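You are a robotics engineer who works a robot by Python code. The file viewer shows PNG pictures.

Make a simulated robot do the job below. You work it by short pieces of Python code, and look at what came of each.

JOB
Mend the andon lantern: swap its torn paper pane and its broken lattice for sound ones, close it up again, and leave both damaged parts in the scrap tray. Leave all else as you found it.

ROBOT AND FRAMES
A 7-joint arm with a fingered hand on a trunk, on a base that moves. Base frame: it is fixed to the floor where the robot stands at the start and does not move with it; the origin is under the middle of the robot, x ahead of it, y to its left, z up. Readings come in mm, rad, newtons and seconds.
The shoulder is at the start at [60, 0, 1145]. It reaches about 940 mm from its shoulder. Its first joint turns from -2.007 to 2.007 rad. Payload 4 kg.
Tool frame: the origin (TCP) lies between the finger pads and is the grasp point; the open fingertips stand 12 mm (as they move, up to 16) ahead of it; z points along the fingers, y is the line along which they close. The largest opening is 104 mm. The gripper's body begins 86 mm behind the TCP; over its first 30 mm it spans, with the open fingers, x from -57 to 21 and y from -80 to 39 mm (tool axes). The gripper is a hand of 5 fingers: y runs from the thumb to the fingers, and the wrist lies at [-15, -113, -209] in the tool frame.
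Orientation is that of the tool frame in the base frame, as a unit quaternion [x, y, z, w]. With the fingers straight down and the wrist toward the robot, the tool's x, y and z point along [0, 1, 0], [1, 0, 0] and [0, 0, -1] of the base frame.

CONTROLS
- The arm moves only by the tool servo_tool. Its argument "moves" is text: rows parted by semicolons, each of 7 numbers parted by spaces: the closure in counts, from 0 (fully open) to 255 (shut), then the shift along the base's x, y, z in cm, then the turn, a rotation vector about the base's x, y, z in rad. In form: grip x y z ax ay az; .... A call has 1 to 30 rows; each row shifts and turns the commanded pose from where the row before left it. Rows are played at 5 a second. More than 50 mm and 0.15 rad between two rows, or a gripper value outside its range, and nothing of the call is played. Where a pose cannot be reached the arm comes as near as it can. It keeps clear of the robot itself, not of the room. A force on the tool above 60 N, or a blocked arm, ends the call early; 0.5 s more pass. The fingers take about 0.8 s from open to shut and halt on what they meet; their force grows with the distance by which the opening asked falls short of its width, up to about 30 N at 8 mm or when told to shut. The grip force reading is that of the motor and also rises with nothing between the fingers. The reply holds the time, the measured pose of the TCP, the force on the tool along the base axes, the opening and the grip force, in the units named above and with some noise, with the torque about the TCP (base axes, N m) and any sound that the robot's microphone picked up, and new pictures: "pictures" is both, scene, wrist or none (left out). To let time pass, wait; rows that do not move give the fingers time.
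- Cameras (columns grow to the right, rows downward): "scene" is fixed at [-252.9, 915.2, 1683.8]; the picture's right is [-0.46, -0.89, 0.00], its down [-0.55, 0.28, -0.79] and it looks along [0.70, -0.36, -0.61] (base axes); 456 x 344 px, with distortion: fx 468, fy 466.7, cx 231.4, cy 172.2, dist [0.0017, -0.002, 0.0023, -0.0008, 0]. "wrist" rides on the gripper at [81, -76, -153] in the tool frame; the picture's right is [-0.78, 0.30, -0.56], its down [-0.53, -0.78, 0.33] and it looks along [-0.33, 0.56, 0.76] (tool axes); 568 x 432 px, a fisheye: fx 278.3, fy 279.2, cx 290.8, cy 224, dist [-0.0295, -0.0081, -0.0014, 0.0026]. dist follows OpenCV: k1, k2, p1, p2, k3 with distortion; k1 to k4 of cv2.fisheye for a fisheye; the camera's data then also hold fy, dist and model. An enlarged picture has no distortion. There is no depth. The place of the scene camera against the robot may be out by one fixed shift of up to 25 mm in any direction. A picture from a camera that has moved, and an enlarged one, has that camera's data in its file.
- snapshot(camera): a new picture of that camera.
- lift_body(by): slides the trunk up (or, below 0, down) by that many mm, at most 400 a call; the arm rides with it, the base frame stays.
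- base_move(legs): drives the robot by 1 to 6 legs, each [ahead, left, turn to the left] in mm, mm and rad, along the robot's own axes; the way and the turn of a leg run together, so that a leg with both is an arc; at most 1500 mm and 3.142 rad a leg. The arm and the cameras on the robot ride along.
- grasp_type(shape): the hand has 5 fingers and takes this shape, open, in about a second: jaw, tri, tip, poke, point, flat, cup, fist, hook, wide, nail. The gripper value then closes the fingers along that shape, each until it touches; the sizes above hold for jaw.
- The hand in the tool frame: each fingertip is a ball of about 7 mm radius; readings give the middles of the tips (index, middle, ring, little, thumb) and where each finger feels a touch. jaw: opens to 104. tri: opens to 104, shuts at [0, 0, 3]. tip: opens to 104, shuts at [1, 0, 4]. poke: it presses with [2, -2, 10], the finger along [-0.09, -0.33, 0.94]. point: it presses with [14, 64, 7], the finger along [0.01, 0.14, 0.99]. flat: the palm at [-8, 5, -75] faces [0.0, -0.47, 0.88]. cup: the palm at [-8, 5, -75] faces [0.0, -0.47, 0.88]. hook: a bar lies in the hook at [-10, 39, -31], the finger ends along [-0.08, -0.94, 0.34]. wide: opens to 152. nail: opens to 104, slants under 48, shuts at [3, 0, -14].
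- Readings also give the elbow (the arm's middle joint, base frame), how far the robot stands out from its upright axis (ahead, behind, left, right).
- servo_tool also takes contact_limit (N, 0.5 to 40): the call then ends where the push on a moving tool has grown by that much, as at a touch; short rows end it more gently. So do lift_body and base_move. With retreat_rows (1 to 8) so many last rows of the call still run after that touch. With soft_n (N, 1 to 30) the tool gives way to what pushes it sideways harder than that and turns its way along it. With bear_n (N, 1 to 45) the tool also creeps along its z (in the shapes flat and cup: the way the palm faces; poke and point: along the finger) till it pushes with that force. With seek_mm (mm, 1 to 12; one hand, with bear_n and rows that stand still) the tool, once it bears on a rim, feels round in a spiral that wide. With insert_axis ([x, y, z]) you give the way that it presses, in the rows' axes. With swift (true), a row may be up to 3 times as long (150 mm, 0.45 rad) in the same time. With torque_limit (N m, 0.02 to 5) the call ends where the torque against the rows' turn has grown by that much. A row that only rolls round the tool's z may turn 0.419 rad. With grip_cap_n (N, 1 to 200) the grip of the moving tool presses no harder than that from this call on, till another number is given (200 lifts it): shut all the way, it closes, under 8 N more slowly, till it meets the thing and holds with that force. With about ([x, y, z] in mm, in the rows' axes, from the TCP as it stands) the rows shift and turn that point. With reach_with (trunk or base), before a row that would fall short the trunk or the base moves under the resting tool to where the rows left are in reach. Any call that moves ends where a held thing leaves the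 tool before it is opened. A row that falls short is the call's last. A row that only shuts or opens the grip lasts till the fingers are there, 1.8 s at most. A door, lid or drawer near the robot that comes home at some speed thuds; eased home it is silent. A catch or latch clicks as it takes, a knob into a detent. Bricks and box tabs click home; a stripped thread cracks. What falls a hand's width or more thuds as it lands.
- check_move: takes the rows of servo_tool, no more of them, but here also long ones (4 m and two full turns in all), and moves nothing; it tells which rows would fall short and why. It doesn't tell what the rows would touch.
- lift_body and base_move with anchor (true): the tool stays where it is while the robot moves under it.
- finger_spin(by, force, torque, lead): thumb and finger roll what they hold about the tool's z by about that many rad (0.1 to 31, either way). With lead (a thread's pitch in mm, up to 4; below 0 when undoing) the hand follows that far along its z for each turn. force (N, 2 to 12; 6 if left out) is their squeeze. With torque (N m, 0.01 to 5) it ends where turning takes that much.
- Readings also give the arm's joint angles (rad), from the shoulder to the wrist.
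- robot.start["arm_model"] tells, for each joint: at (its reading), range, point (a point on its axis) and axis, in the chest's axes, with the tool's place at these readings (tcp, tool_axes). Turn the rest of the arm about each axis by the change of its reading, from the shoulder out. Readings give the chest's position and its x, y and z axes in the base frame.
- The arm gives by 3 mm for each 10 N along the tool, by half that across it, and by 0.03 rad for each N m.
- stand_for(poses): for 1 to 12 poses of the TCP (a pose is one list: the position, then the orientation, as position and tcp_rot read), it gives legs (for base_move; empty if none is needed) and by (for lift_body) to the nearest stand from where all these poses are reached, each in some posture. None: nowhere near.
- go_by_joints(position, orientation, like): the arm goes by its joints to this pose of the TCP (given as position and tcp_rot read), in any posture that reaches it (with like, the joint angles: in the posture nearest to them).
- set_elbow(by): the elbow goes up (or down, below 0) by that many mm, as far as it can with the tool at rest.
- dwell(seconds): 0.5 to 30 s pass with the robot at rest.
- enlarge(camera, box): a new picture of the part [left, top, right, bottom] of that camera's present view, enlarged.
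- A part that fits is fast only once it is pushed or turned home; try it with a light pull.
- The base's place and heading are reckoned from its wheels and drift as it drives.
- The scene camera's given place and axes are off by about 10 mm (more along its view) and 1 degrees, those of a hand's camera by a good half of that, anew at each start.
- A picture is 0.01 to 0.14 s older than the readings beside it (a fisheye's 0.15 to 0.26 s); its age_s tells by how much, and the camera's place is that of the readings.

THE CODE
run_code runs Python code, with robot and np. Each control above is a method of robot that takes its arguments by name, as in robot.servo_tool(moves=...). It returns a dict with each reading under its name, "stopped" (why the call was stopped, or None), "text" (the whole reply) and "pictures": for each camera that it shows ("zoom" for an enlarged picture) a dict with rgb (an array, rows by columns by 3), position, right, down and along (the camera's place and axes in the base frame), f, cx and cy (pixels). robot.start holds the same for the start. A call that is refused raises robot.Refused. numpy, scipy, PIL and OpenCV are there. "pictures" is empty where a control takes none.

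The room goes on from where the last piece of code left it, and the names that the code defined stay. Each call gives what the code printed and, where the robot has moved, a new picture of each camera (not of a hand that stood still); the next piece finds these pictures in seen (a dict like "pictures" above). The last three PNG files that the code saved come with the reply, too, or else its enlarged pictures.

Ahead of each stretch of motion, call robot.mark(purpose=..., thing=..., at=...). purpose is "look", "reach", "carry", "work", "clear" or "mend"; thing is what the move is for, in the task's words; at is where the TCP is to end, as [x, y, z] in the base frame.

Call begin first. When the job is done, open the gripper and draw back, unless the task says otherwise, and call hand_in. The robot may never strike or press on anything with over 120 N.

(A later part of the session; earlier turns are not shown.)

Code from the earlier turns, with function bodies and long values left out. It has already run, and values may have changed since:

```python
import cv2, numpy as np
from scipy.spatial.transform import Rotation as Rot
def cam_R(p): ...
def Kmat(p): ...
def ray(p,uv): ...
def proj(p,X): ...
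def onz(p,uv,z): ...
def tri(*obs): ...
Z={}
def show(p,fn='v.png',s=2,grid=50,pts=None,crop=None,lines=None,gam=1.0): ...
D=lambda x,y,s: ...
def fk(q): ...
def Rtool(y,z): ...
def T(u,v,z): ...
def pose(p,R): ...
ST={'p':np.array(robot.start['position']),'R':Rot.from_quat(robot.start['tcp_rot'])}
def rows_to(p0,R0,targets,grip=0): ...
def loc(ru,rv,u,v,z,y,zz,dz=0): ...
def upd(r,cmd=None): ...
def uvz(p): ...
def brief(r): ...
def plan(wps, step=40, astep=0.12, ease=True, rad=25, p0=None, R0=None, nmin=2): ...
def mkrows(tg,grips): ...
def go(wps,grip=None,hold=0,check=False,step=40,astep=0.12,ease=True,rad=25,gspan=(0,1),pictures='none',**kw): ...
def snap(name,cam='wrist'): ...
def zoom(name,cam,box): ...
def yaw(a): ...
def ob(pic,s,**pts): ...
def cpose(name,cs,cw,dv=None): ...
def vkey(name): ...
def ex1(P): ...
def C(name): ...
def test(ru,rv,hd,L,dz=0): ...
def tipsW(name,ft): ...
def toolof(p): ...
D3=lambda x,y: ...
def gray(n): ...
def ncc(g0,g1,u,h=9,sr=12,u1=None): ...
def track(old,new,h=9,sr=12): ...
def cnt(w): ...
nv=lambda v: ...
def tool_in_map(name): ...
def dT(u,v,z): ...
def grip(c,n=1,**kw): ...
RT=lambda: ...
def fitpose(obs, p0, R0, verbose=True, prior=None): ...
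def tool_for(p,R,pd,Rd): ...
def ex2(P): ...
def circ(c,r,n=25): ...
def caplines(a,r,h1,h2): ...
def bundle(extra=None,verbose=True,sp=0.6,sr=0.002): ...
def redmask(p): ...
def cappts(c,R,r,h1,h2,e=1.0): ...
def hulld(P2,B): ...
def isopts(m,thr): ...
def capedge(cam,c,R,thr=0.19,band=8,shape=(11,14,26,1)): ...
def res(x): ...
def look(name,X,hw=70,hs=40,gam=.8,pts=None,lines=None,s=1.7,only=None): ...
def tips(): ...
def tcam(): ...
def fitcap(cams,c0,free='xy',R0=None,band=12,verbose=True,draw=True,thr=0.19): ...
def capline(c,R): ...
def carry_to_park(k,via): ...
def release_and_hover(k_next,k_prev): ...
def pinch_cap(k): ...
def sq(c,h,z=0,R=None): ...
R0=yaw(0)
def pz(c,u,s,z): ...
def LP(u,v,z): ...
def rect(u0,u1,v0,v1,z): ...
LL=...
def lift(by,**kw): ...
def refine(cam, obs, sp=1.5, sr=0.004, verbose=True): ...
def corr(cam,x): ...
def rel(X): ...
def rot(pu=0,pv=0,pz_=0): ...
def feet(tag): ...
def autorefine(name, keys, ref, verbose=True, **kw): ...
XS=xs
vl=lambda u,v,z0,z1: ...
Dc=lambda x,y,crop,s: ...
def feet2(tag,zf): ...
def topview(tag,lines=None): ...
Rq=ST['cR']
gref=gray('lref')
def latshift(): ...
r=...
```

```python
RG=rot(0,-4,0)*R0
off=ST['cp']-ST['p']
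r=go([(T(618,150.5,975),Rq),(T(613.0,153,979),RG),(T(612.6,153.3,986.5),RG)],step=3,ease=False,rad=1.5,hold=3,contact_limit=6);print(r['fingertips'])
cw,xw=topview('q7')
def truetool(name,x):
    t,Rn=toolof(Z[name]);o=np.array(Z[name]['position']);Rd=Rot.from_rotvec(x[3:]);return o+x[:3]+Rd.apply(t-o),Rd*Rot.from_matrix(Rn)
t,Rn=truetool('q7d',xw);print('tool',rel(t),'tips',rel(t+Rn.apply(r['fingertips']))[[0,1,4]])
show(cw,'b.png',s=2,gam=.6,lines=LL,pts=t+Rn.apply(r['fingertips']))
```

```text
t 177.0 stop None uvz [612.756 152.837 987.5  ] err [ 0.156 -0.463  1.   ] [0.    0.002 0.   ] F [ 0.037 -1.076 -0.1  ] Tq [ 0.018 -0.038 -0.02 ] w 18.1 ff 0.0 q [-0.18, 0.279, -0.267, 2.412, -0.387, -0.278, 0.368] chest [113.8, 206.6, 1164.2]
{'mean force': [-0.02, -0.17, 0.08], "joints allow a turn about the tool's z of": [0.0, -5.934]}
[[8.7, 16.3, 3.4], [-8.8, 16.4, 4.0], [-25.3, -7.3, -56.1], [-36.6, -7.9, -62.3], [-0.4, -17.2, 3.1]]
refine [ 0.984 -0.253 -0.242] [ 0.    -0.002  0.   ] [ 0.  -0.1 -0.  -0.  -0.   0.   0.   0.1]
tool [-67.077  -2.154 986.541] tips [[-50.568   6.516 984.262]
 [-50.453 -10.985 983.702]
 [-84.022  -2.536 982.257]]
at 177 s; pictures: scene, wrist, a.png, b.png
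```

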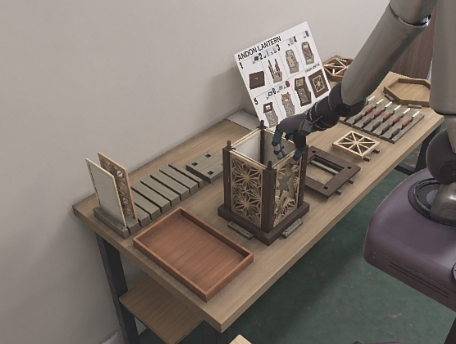

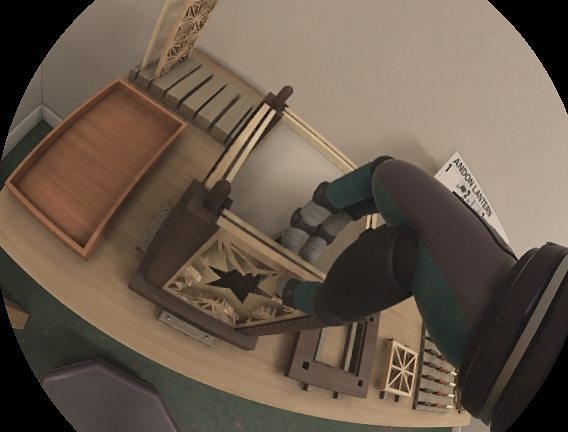

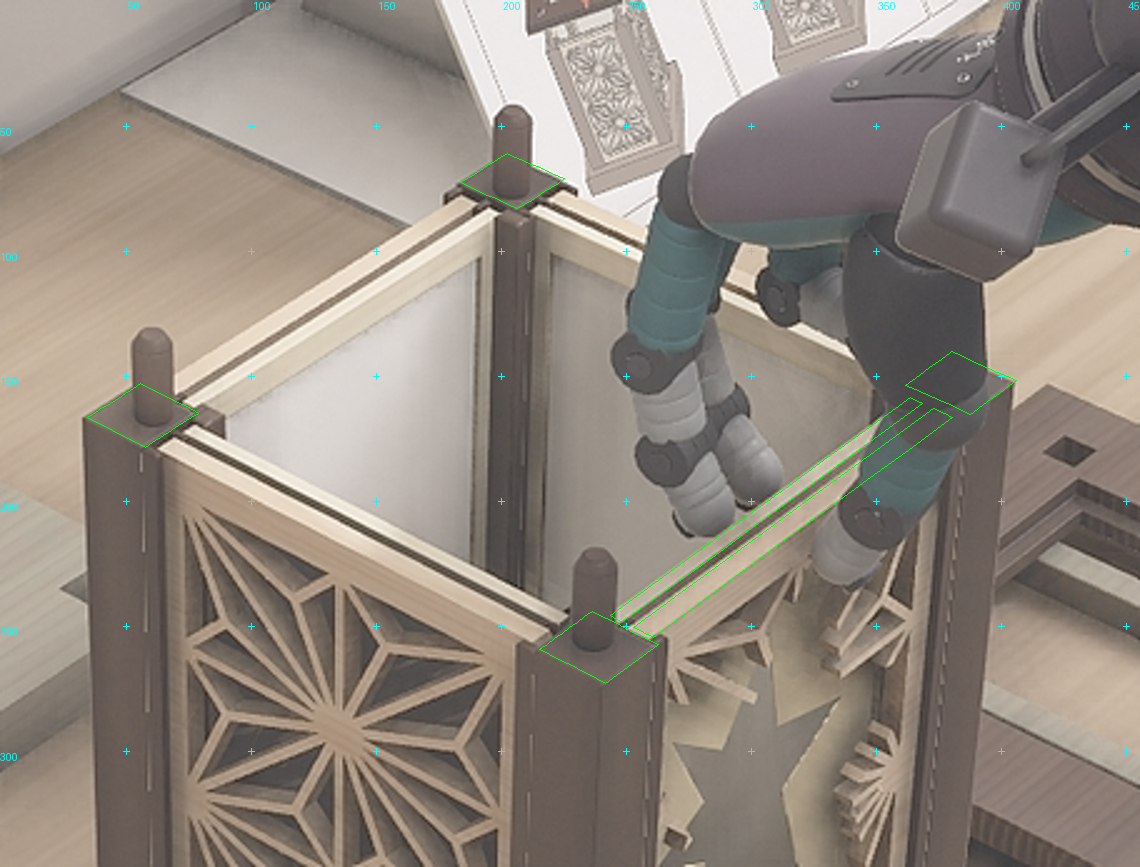

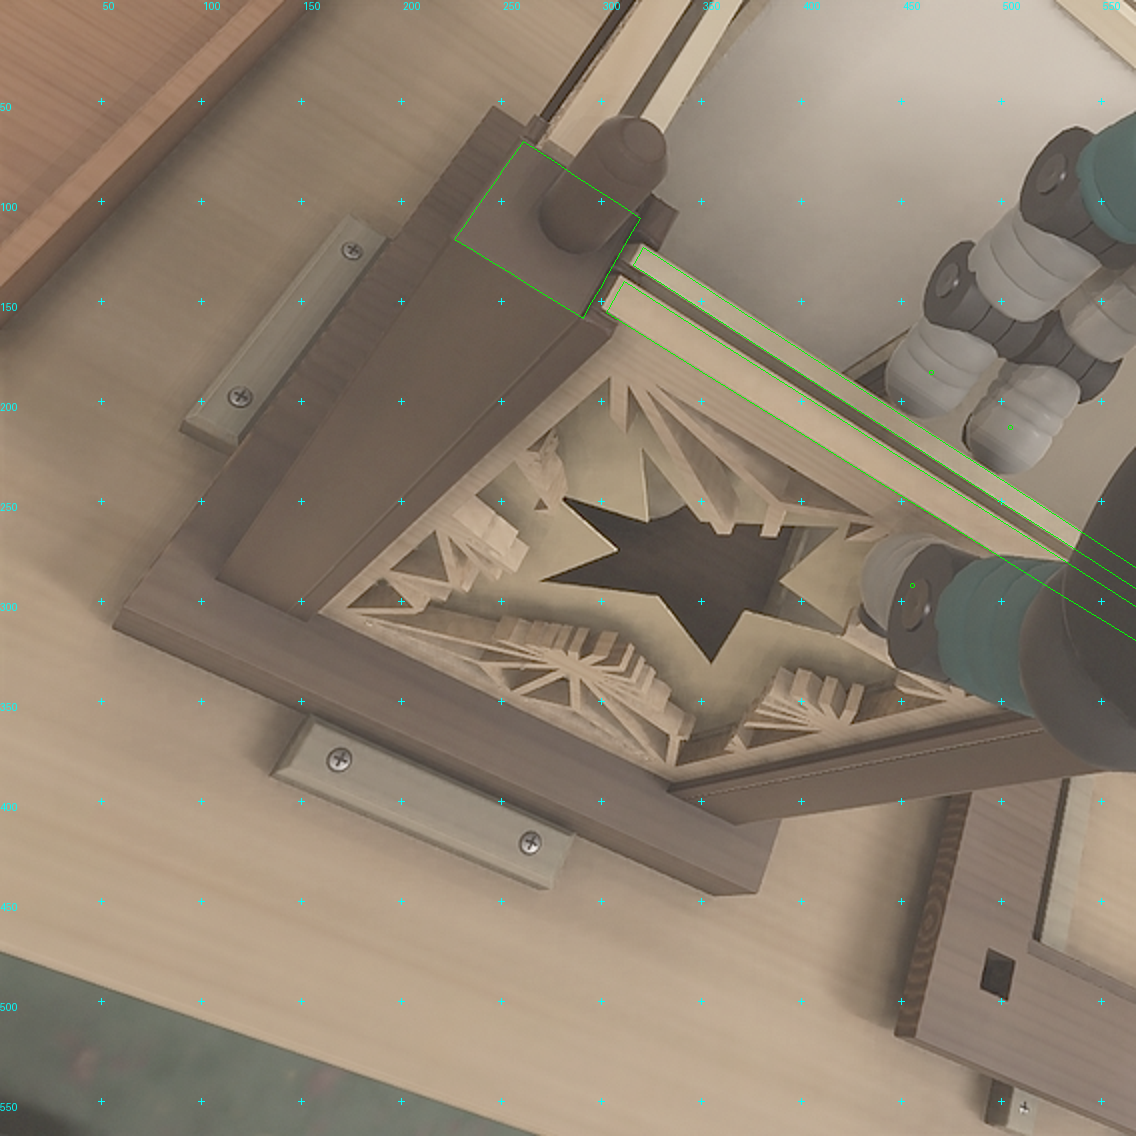

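```python
print(ST['cp'],uvz(ST['cp']),ST['grip'])
print(ST['r']['text'])
```

```text
[524.096 352.282 986.5  ] [612.6 153.3 986.5] 210.8653846153846
time_s: 177.0
position: [524.4, 351.9, 987.5]
tcp_rot: [0.574, 0.818, 0.028, 0.019]
ft_force: [0.4, -1.0, -0.1]
mean force: [-0.02, -0.17, 0.08]
wrist_torque: [0.03, -0.03, -0.02]
grip_width: 18.1
finger_force: 0.0
shape: tri
fingertips: [[8.7, 16.3, 3.4], [-8.8, 16.4, 4.0], [-25.3, -7.3, -56.1], [-36.6, -7.9, -62.3], [-0.4, -17.2, 3.1]]
joint angles: [-0.18, 0.279, -0.267, 2.412, -0.387, -0.278, 0.368]
elbow: [252.3, 271.8, 1500.9]
joints allow a turn about the tool's z of: [0.0, -5.934]
trunk travel left (down, up): [-745.0, 245.0]
robot x, y, heading: [110.4, 205.1, 0.351]
stands out: [490.0, 276.0, 281.0, 276.0]
chest position: [113.8, 206.6, 1164.2]
chest axes: [[0.939, 0.3438, -0.0009], [-0.3438, 0.939, -0.0007], [0.0006, 0.0009, 1.0]]
at 177 s; pictures: none, as the robot has not moved
```

```python
snap('now_s','scene');show(Z['now_s'],'c.png',s=2.2,gam=.8,grid=50)
cw,xw=topview('r0')
print(xw)
p,R=truetool('r0d',xw);print(rel(p),np.degrees((R*R0.inv()).as_rotvec()))
for t in ST['r']['fingertips']: print(rel(p+R.apply(t)))
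```

```text
refine [ 0.984 -0.253 -0.242] [ 0.    -0.002  0.   ] [ 0.  -0.1 -0.  -0.  -0.   0.   0.   0.1]
[ 1.011  0.097 -0.242  0.    -0.002  0.   ]
[-67.077  -2.154 986.541] [ 1.247 -3.773 -0.083]
[-50.568   6.516 984.262]
[-50.453 -10.985 983.702]
[ -78.284  -27.334 1042.047]
[ -79.329  -38.621 1048.211]
[-84.022  -2.536 982.257]
at 177 s; pictures: c.png, a.png, b.png
```

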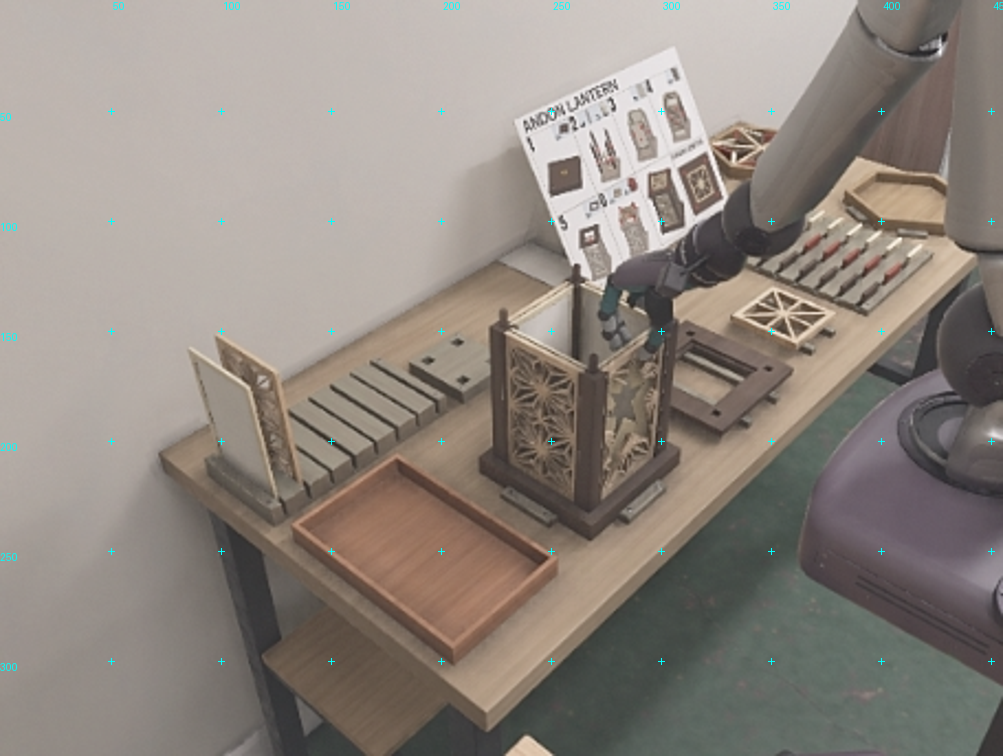

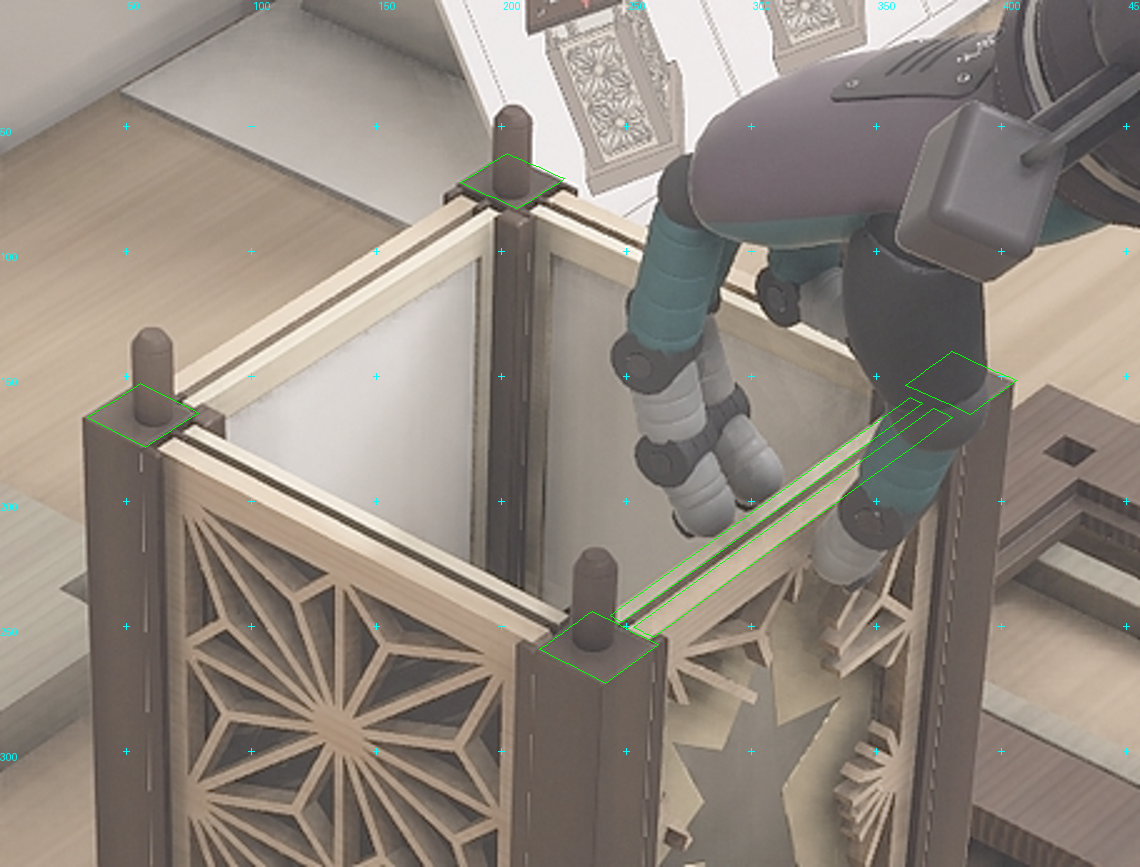

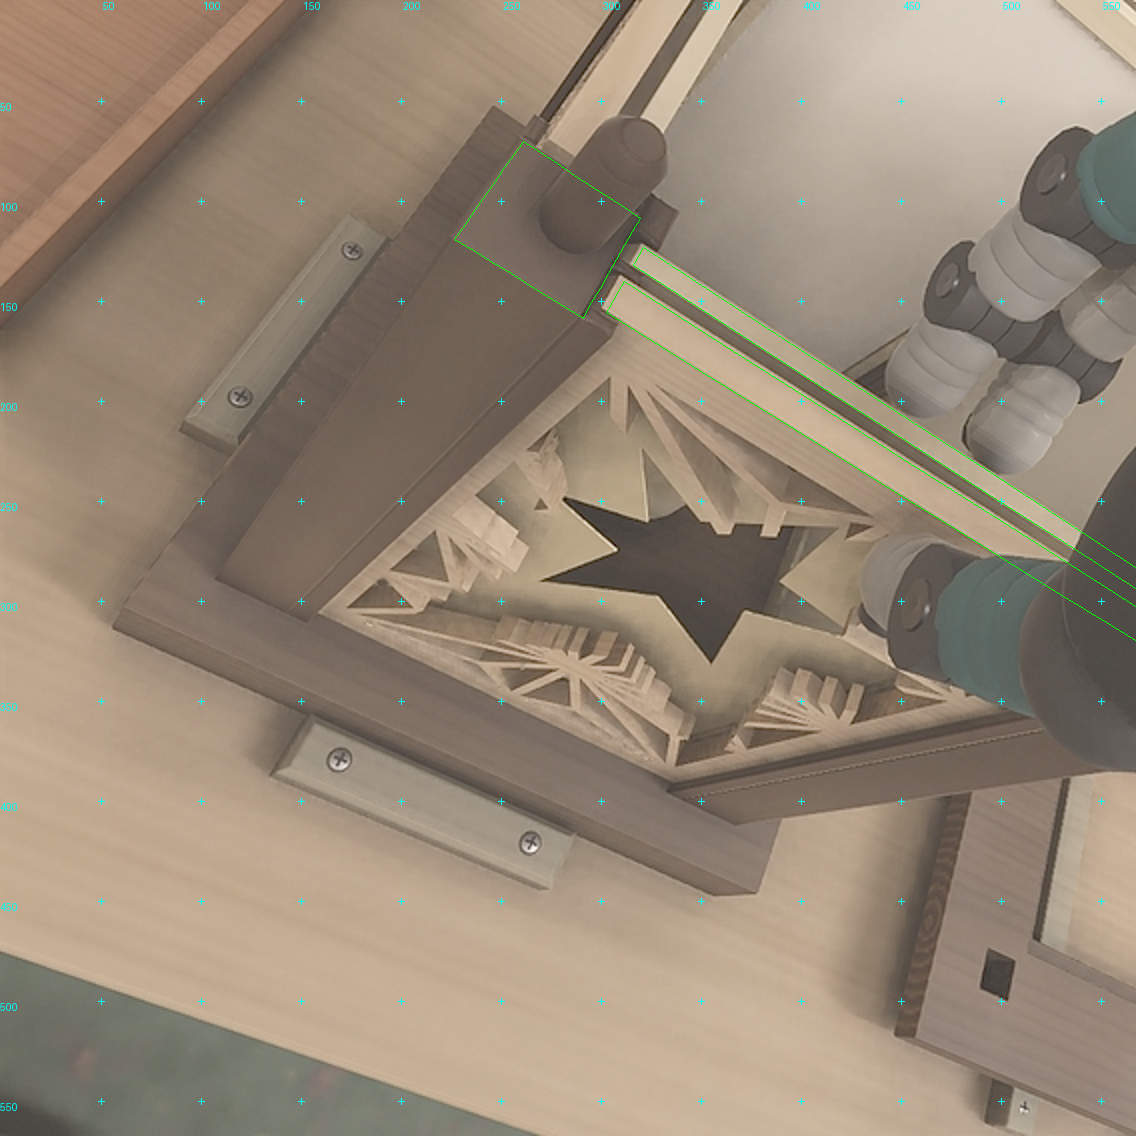

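```python
robot.mark(purpose="work",thing="broken lattice",at=list(dT(0,0,11)))
r=grip(255,1,grip_cap_n=3)
r=grip(255,2)
cw,xw=topview('r1')
p,R=truetool('r1d',xw);print(rel(p),np.degrees((R*R0.inv()).as_rotvec()))
for t in ST['r']['fingertips']: print(rel(p+R.apply(t)))
print(r['text'])
```

```text
t 182.2 stop None uvz [612.756 152.837 987.8  ] err [ 0.156 -0.463  1.3  ] [0.    0.002 0.   ] F [0.324 0.308 1.   ] Tq [-0.001 -0.032  0.   ] w 6.3 ff 2.8 q [-0.178, 0.278, -0.267, 2.412, -0.389, -0.278, 0.37] chest [113.7, 206.5, 1164.2]
{'mean force': [0.05, -0.07, 0.74], 'touch': [[9.5, 5.0, 3.7], [-8.0, 5.8, 4.1], None, None, [0.4, -7.2, 3.7]], "joints allow a turn about the tool's z of": [0.0, -5.934]}
[[8.8, 11.2, 3.7], [-8.1, 10.8, 5.4], [-24.7, -5.9, -60.8], [-36.9, -7.0, -66.1], [-0.2, -12.6, 3.3]]
t 182.9 stop None uvz [612.662 152.871 987.8  ] err [ 0.062 -0.429  1.3  ] [0.    0.002 0.   ] F [-0.52  -0.556  1.   ] Tq [-0.035 -0.009 -0.03 ] w 5.7 ff 2.9 q [-0.178, 0.278, -0.267, 2.412, -0.389, -0.276, 0.37] chest [113.7, 206.6, 1164.2]
{'mean force': [-0.22, -0.15, 0.73], 'touch': [[8.2, 5.6, 4.6], [-7.8, 5.1, 3.8], None, None, [-0.4, -7.0, 4.1]], "joints allow a turn about the tool's z of": [0.0, -5.934]}
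[[8.8, 11.2, 3.7], [-8.1, 9.9, 4.0], [-24.7, -5.9, -60.8], [-36.9, -7.0, -66.1], [-0.2, -12.6, 3.3]]
refine [ 1.031 -0.268 -0.141] [ 0.    -0.003  0.   ] [-0.  -0.1  0.  -0.  -0.  -0.   0.   0.1]
[-67.059  -2.205 986.983] [ 1.253 -3.798 -0.067]
[-55.617   6.575 984.056]
[-56.914 -10.324 983.698]
[ -77.214  -26.778 1047.27 ]
[ -78.696  -38.966 1052.504]
[-79.398  -2.398 982.813]
time_s: 182.9
position: [524.3, 351.9, 987.8]
tcp_rot: [0.574, 0.818, 0.028, 0.019]
ft_force: [-0.3, -0.7, 1.0]
mean force: [-0.22, -0.15, 0.73]
wrist_torque: [-0.03, -0.02, -0.03]
grip_width: 5.7
finger_force: 2.9
shape: tri
fingertips: [[8.8, 11.2, 3.7], [-8.1, 9.9, 4.0], [-24.7, -5.9, -60.8], [-36.9, -7.0, -66.1], [-0.2, -12.6, 3.3]]
touch: [[8.2, 5.6, 4.6], [-7.8, 5.1, 3.8], -, -, [-0.4, -7.0, 4.1]]
joint angles: [-0.178, 0.278, -0.267, 2.412, -0.389, -0.276, 0.37]
elbow: [252.3, 271.8, 1500.9]
joints allow a turn about the tool's z of: [0.0, -5.934]
trunk travel left (down, up): [-745.0, 245.0]
robot x, y, heading: [110.4, 205.1, 0.351]
stands out: [485.0, 276.0, 281.0, 276.0]
chest position: [113.7, 206.6, 1164.2]
chest axes: [[0.939, 0.3438, -0.0008], [-0.3438, 0.939, -0.0007], [0.0005, 0.0009, 1.0]]
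at 183 s; pictures: scene, wrist, a.png, b.png
```

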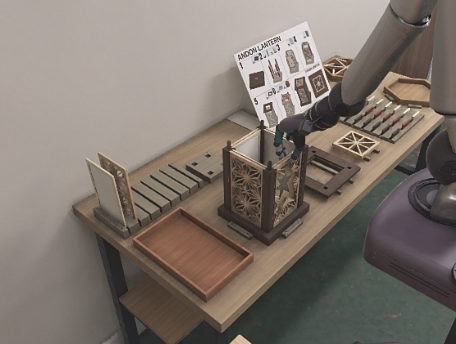

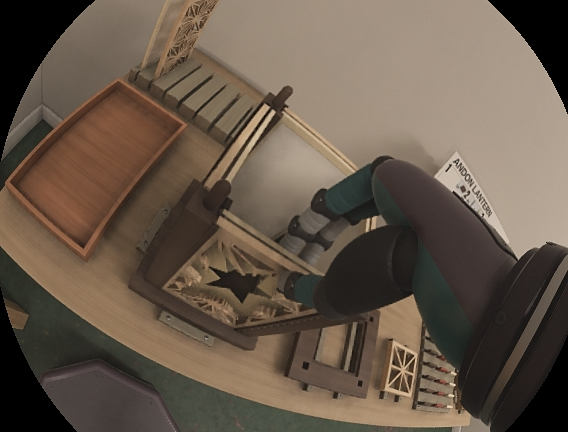

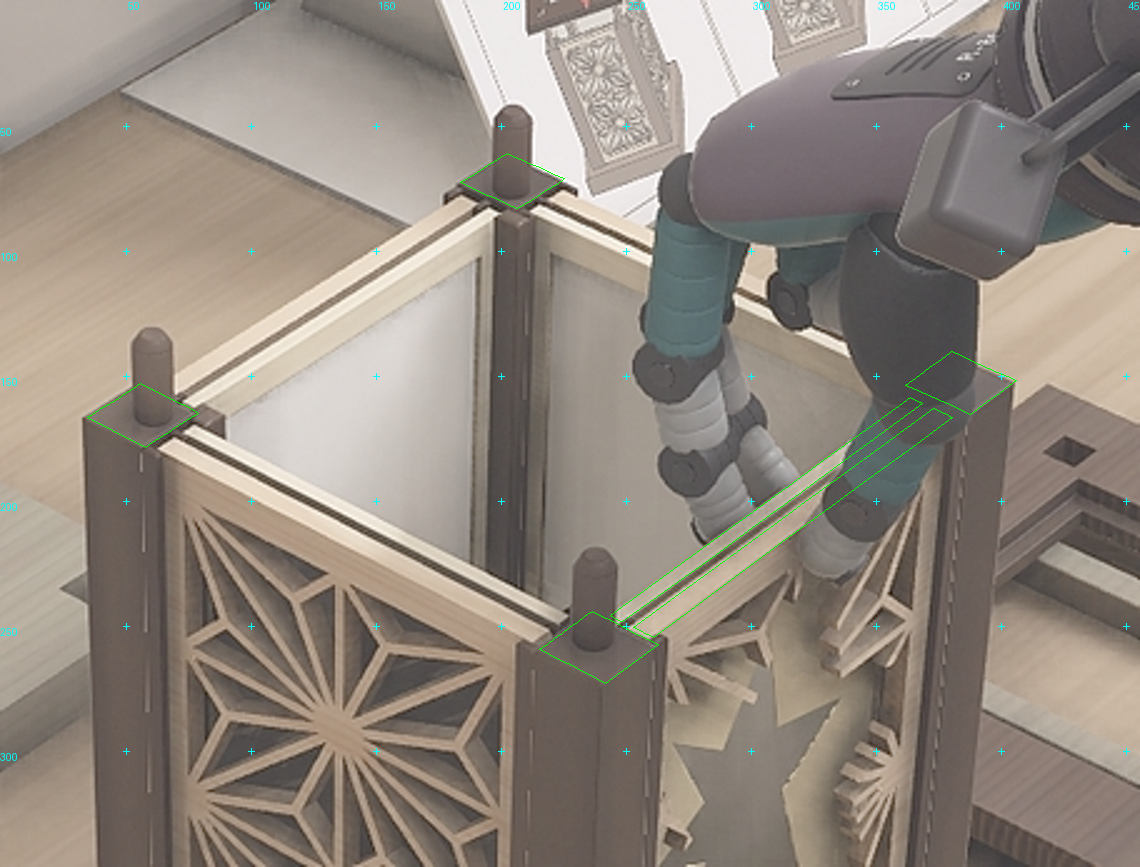

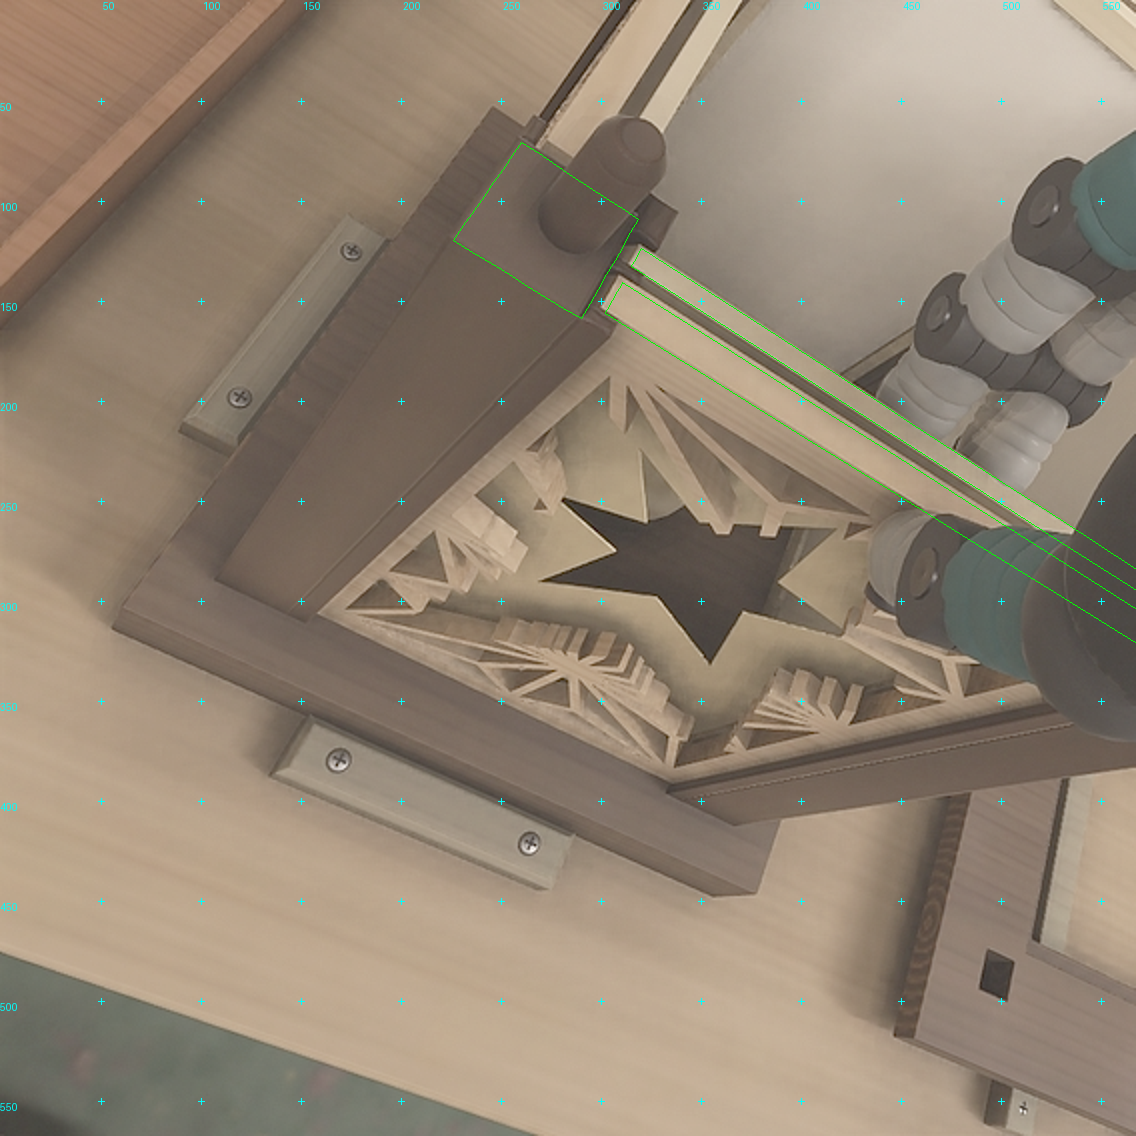

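```python
r=go([(dT(0,0,11),ST['cR'])],hold=3,step=4,ease=False)
print(r['fingertips'])
cw,xw=topview('r2',lines=LL+[np.array(L)+[0,0,11] for L in LL])
p,R=truetool('r2d',xw);print(rel(p),np.degrees((R*R0.inv()).as_rotvec()))
for t in ST['r']['fingertips']: print(rel(p+R.apply(t)))
```

```text
t 184.3 stop None uvz [612.56  152.589 996.3  ] err [-0.04  -0.711 -1.2  ] [0.    0.002 0.   ] F [ 0.47 -0.17 -2.4 ] Tq [-0.048 -0.015  0.03 ] w 6.5 ff 3.5 q [-0.164, 0.237, -0.248, 2.409, -0.414, -0.232, 0.387] chest [113.8, 206.6, 1164.2]
{'mean force': [0.04, 0.13, -2.18], 'touch': [[9.2, 5.2, 4.3], [-7.8, 5.4, 4.0], None, None, [-0.1, -6.0, 4.3]], "joints allow a turn about the tool's z of": [0.0, 0.0]}
[[9.4, 11.2, 5.2], [-8.3, 10.8, 5.1], [-24.7, -5.9, -60.8], [-36.9, -7.0, -66.1], [-0.2, -12.6, 3.3]]
refine [ 0.371 -0.822  0.054] [-0.002 -0.002  0.   ] [ 0.1  0.1 -0.  -0.1 -0.  -0.   0.   0. ]
[-66.655  -1.813 997.064] [ 1.193 -3.767 -0.112]
[-55.104   7.552 992.622]
[-55.546 -10.147 992.742]
[ -76.777  -26.331 1057.379]
[ -78.264  -38.514 1062.624]
[-78.998  -1.999 992.905]
at 185 s; pictures: scene, wrist, a.png, b.png
```

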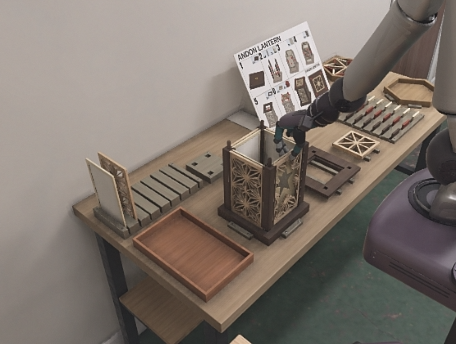

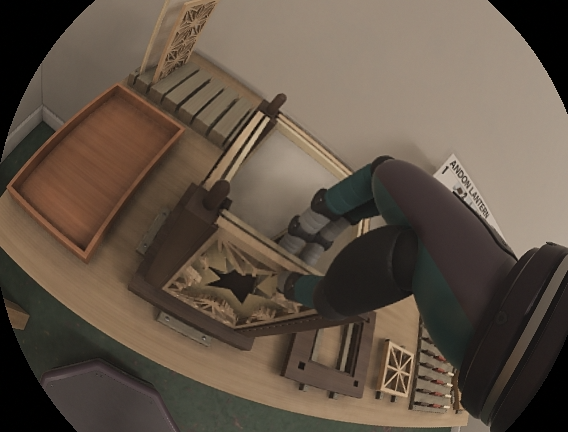

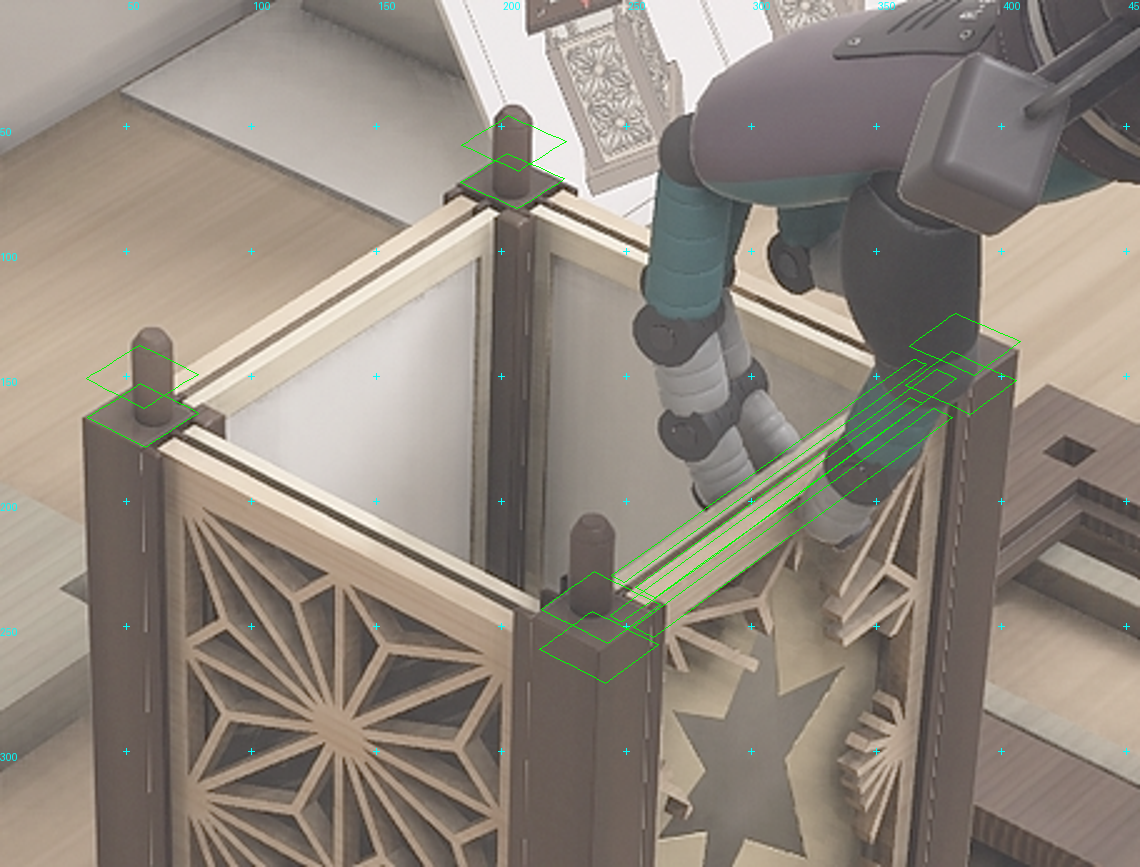

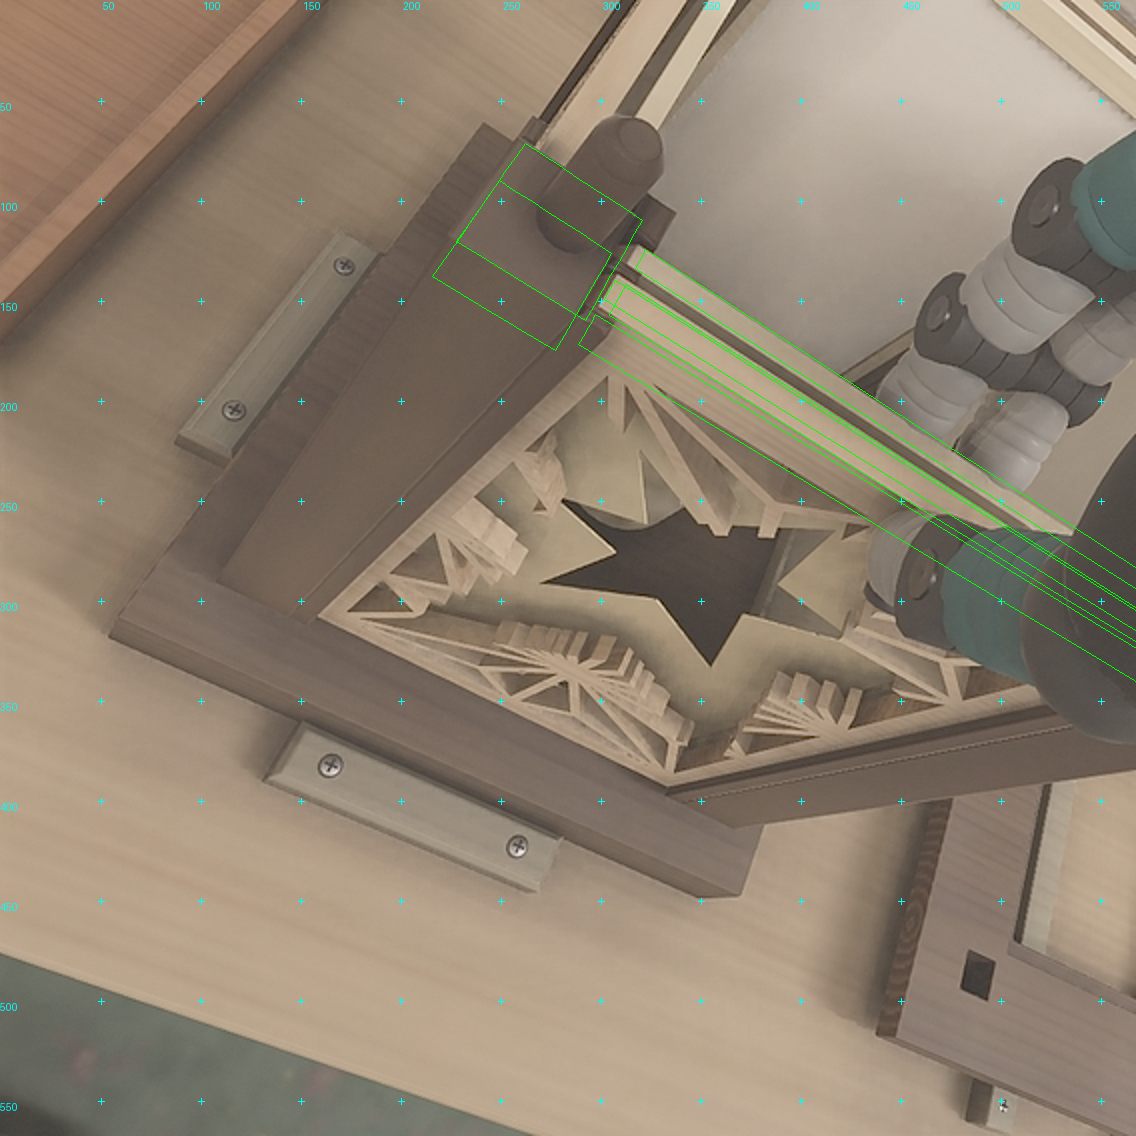

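```python
cs2,cw2=feet2('r2f',786.3+9.5)
```

```text
refine [ 0.414 -0.779  0.042] [-0.002 -0.002  0.001] [ 0.1 -0.  -0.  -0.   0.  -0.  -0.1  0.1]
at 185 s; pictures: a.png, b.png, c.png
```

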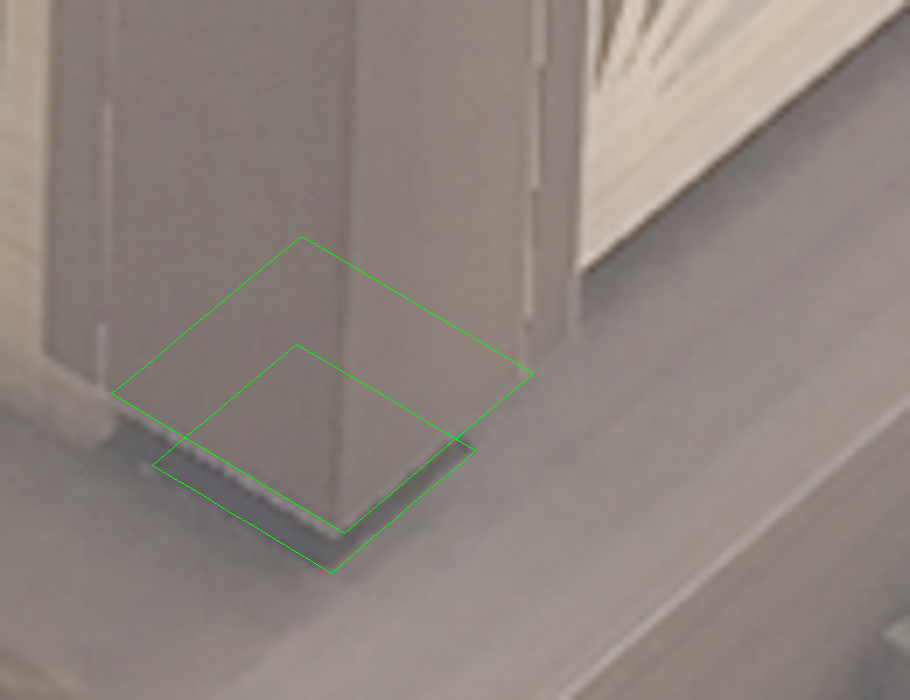

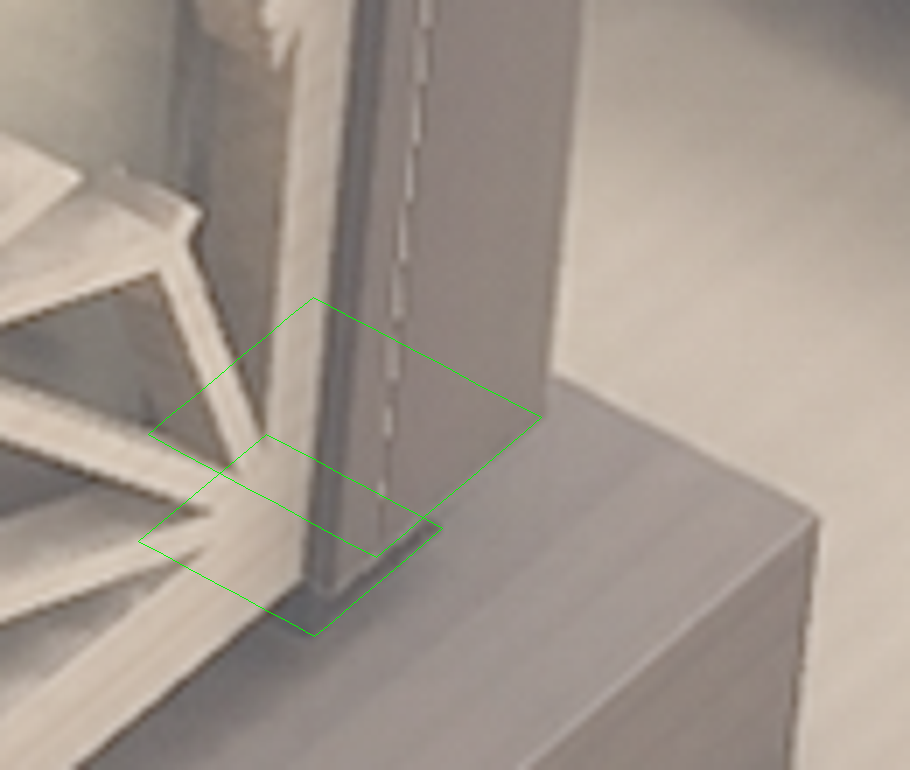

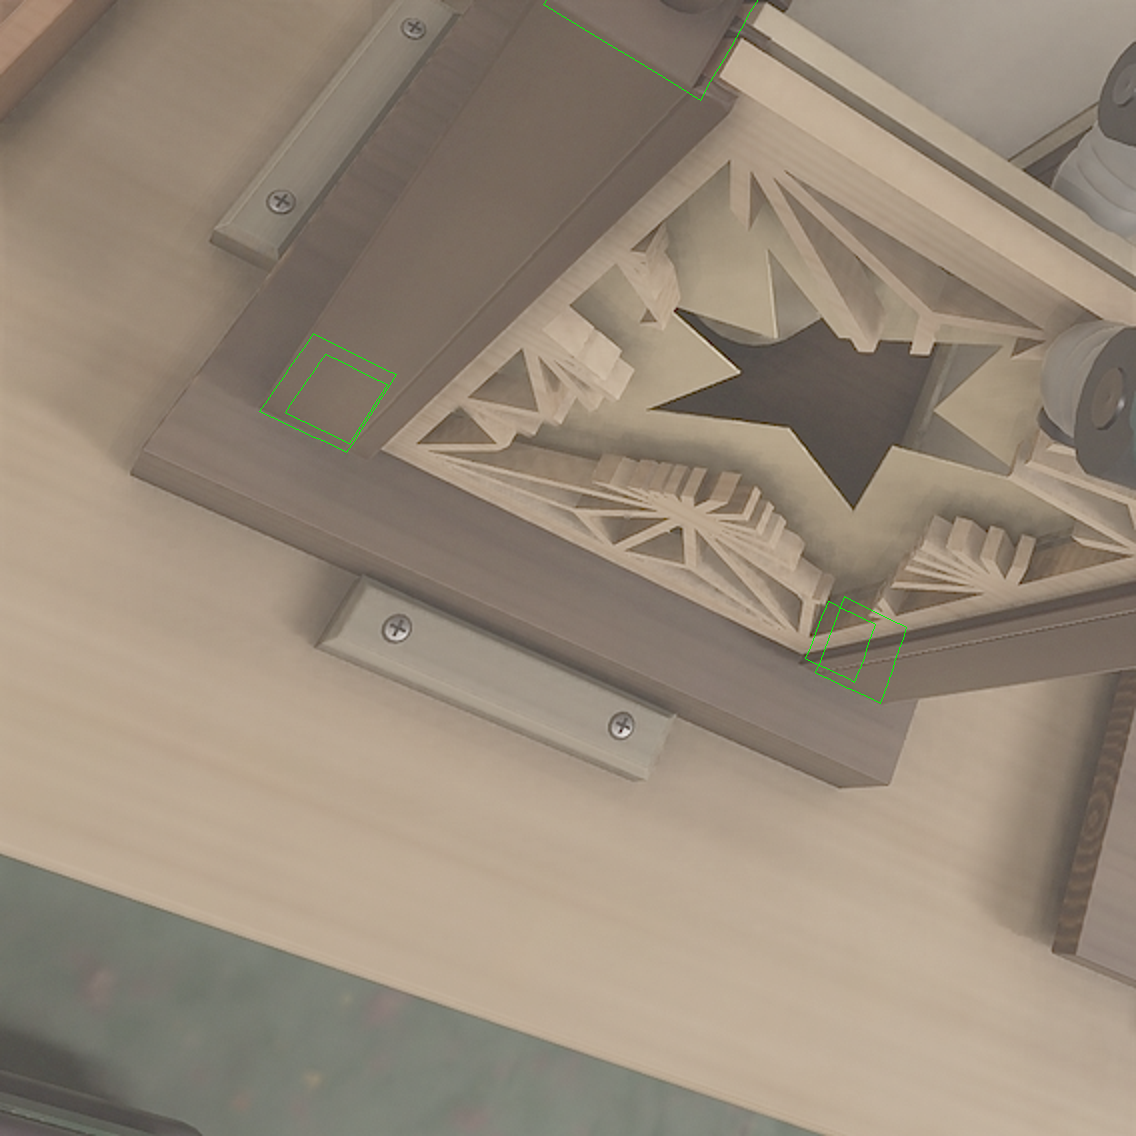

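```python
robot.mark(purpose="work",thing="broken lattice",at=list(dT(11,0,2.3)))
r=go([(dT(9,0,2.3),ST['cR'])],hold=3,step=3,ease=False)
print(r['fingertips'])
```

```text
t 186.5 stop None uvz [620.118 153.793 999.9  ] err [-1.482  0.493  0.1  ] [0.    0.002 0.   ] F [-0.282  0.102 -0.6  ] Tq [ 0.003 -0.022 -0.03 ] w 0.1 ff 2.6 q [-0.148, 0.243, -0.23, 2.381, -0.429, -0.211, 0.407] chest [113.8, 206.6, 1164.2]
{'mean force': [0.15, 0.02, -0.29], "joints allow a turn about the tool's z of": [0.0, 0.0]}
[[8.9, 3.6, 3.6], [-8.5, 2.8, 3.9], [-24.8, -6.9, -57.4], [-36.0, -7.7, -63.1], [-0.1, -6.0, 3.1]]
at 187 s; pictures: scene, wrist
```

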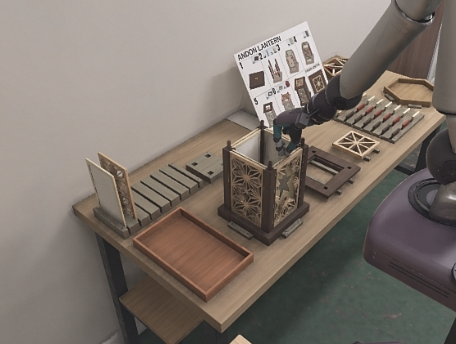

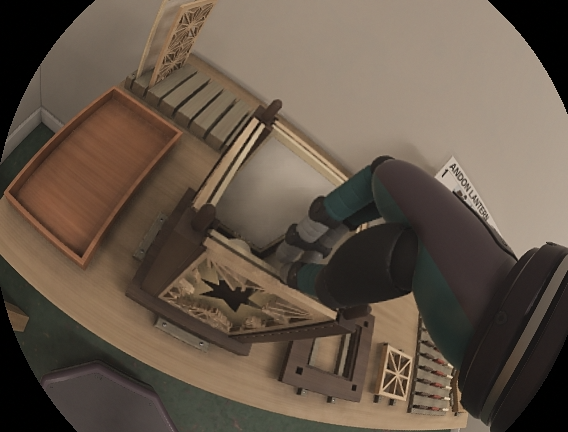

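```python
cw,xw=topview('r3')
p,R=truetool('r3d',xw);print(rel(p),np.degrees((R*R0.inv()).as_rotvec()))
for t in ST['r']['fingertips']: print(rel(p+R.apply(t)))
print(ST['r']['text'])
```

```text
refine [0.284 0.07  0.147] [ 0.    -0.001  0.001] [ 0.  -0.   0.   0.  -0.1 -0.   0.   0. ]
[ -58.16    -1.378 1000.27 ] [ 1.215 -3.731 -0.09 ]
[-54.308   7.508 996.906]
[-55.114  -9.891 996.589]
[ -69.011  -26.04  1057.116]
[ -70.217  -37.227 1062.772]
[-63.935  -1.476 996.767]
time_s: 186.5
position: [531.0, 355.3, 999.9]
tcp_rot: [0.574, 0.818, 0.028, 0.019]
ft_force: [-0.3, 0.0, -0.6]
mean force: [0.15, 0.02, -0.29]
wrist_torque: [0.01, -0.02, -0.03]
grip_width: 0.1
finger_force: 2.6
shape: tri
fingertips: [[8.9, 3.6, 3.6], [-8.5, 2.8, 3.9], [-24.8, -6.9, -57.4], [-36.0, -7.7, -63.1], [-0.1, -6.0, 3.1]]
joint angles: [-0.148, 0.243, -0.23, 2.381, -0.429, -0.211, 0.407]
elbow: [244.3, 262.5, 1502.6]
joints allow a turn about the tool's z of: [0.0, 0.0]
trunk travel left (down, up): [-745.0, 245.0]
robot x, y, heading: [110.4, 205.1, 0.351]
stands out: [489.0, 276.0, 281.0, 276.0]
chest position: [113.8, 206.6, 1164.2]
chest axes: [[0.939, 0.3438, -0.0009], [-0.3438, 0.939, -0.0007], [0.0006, 0.0009, 1.0]]
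at 187 s; pictures: a.png, b.png
```

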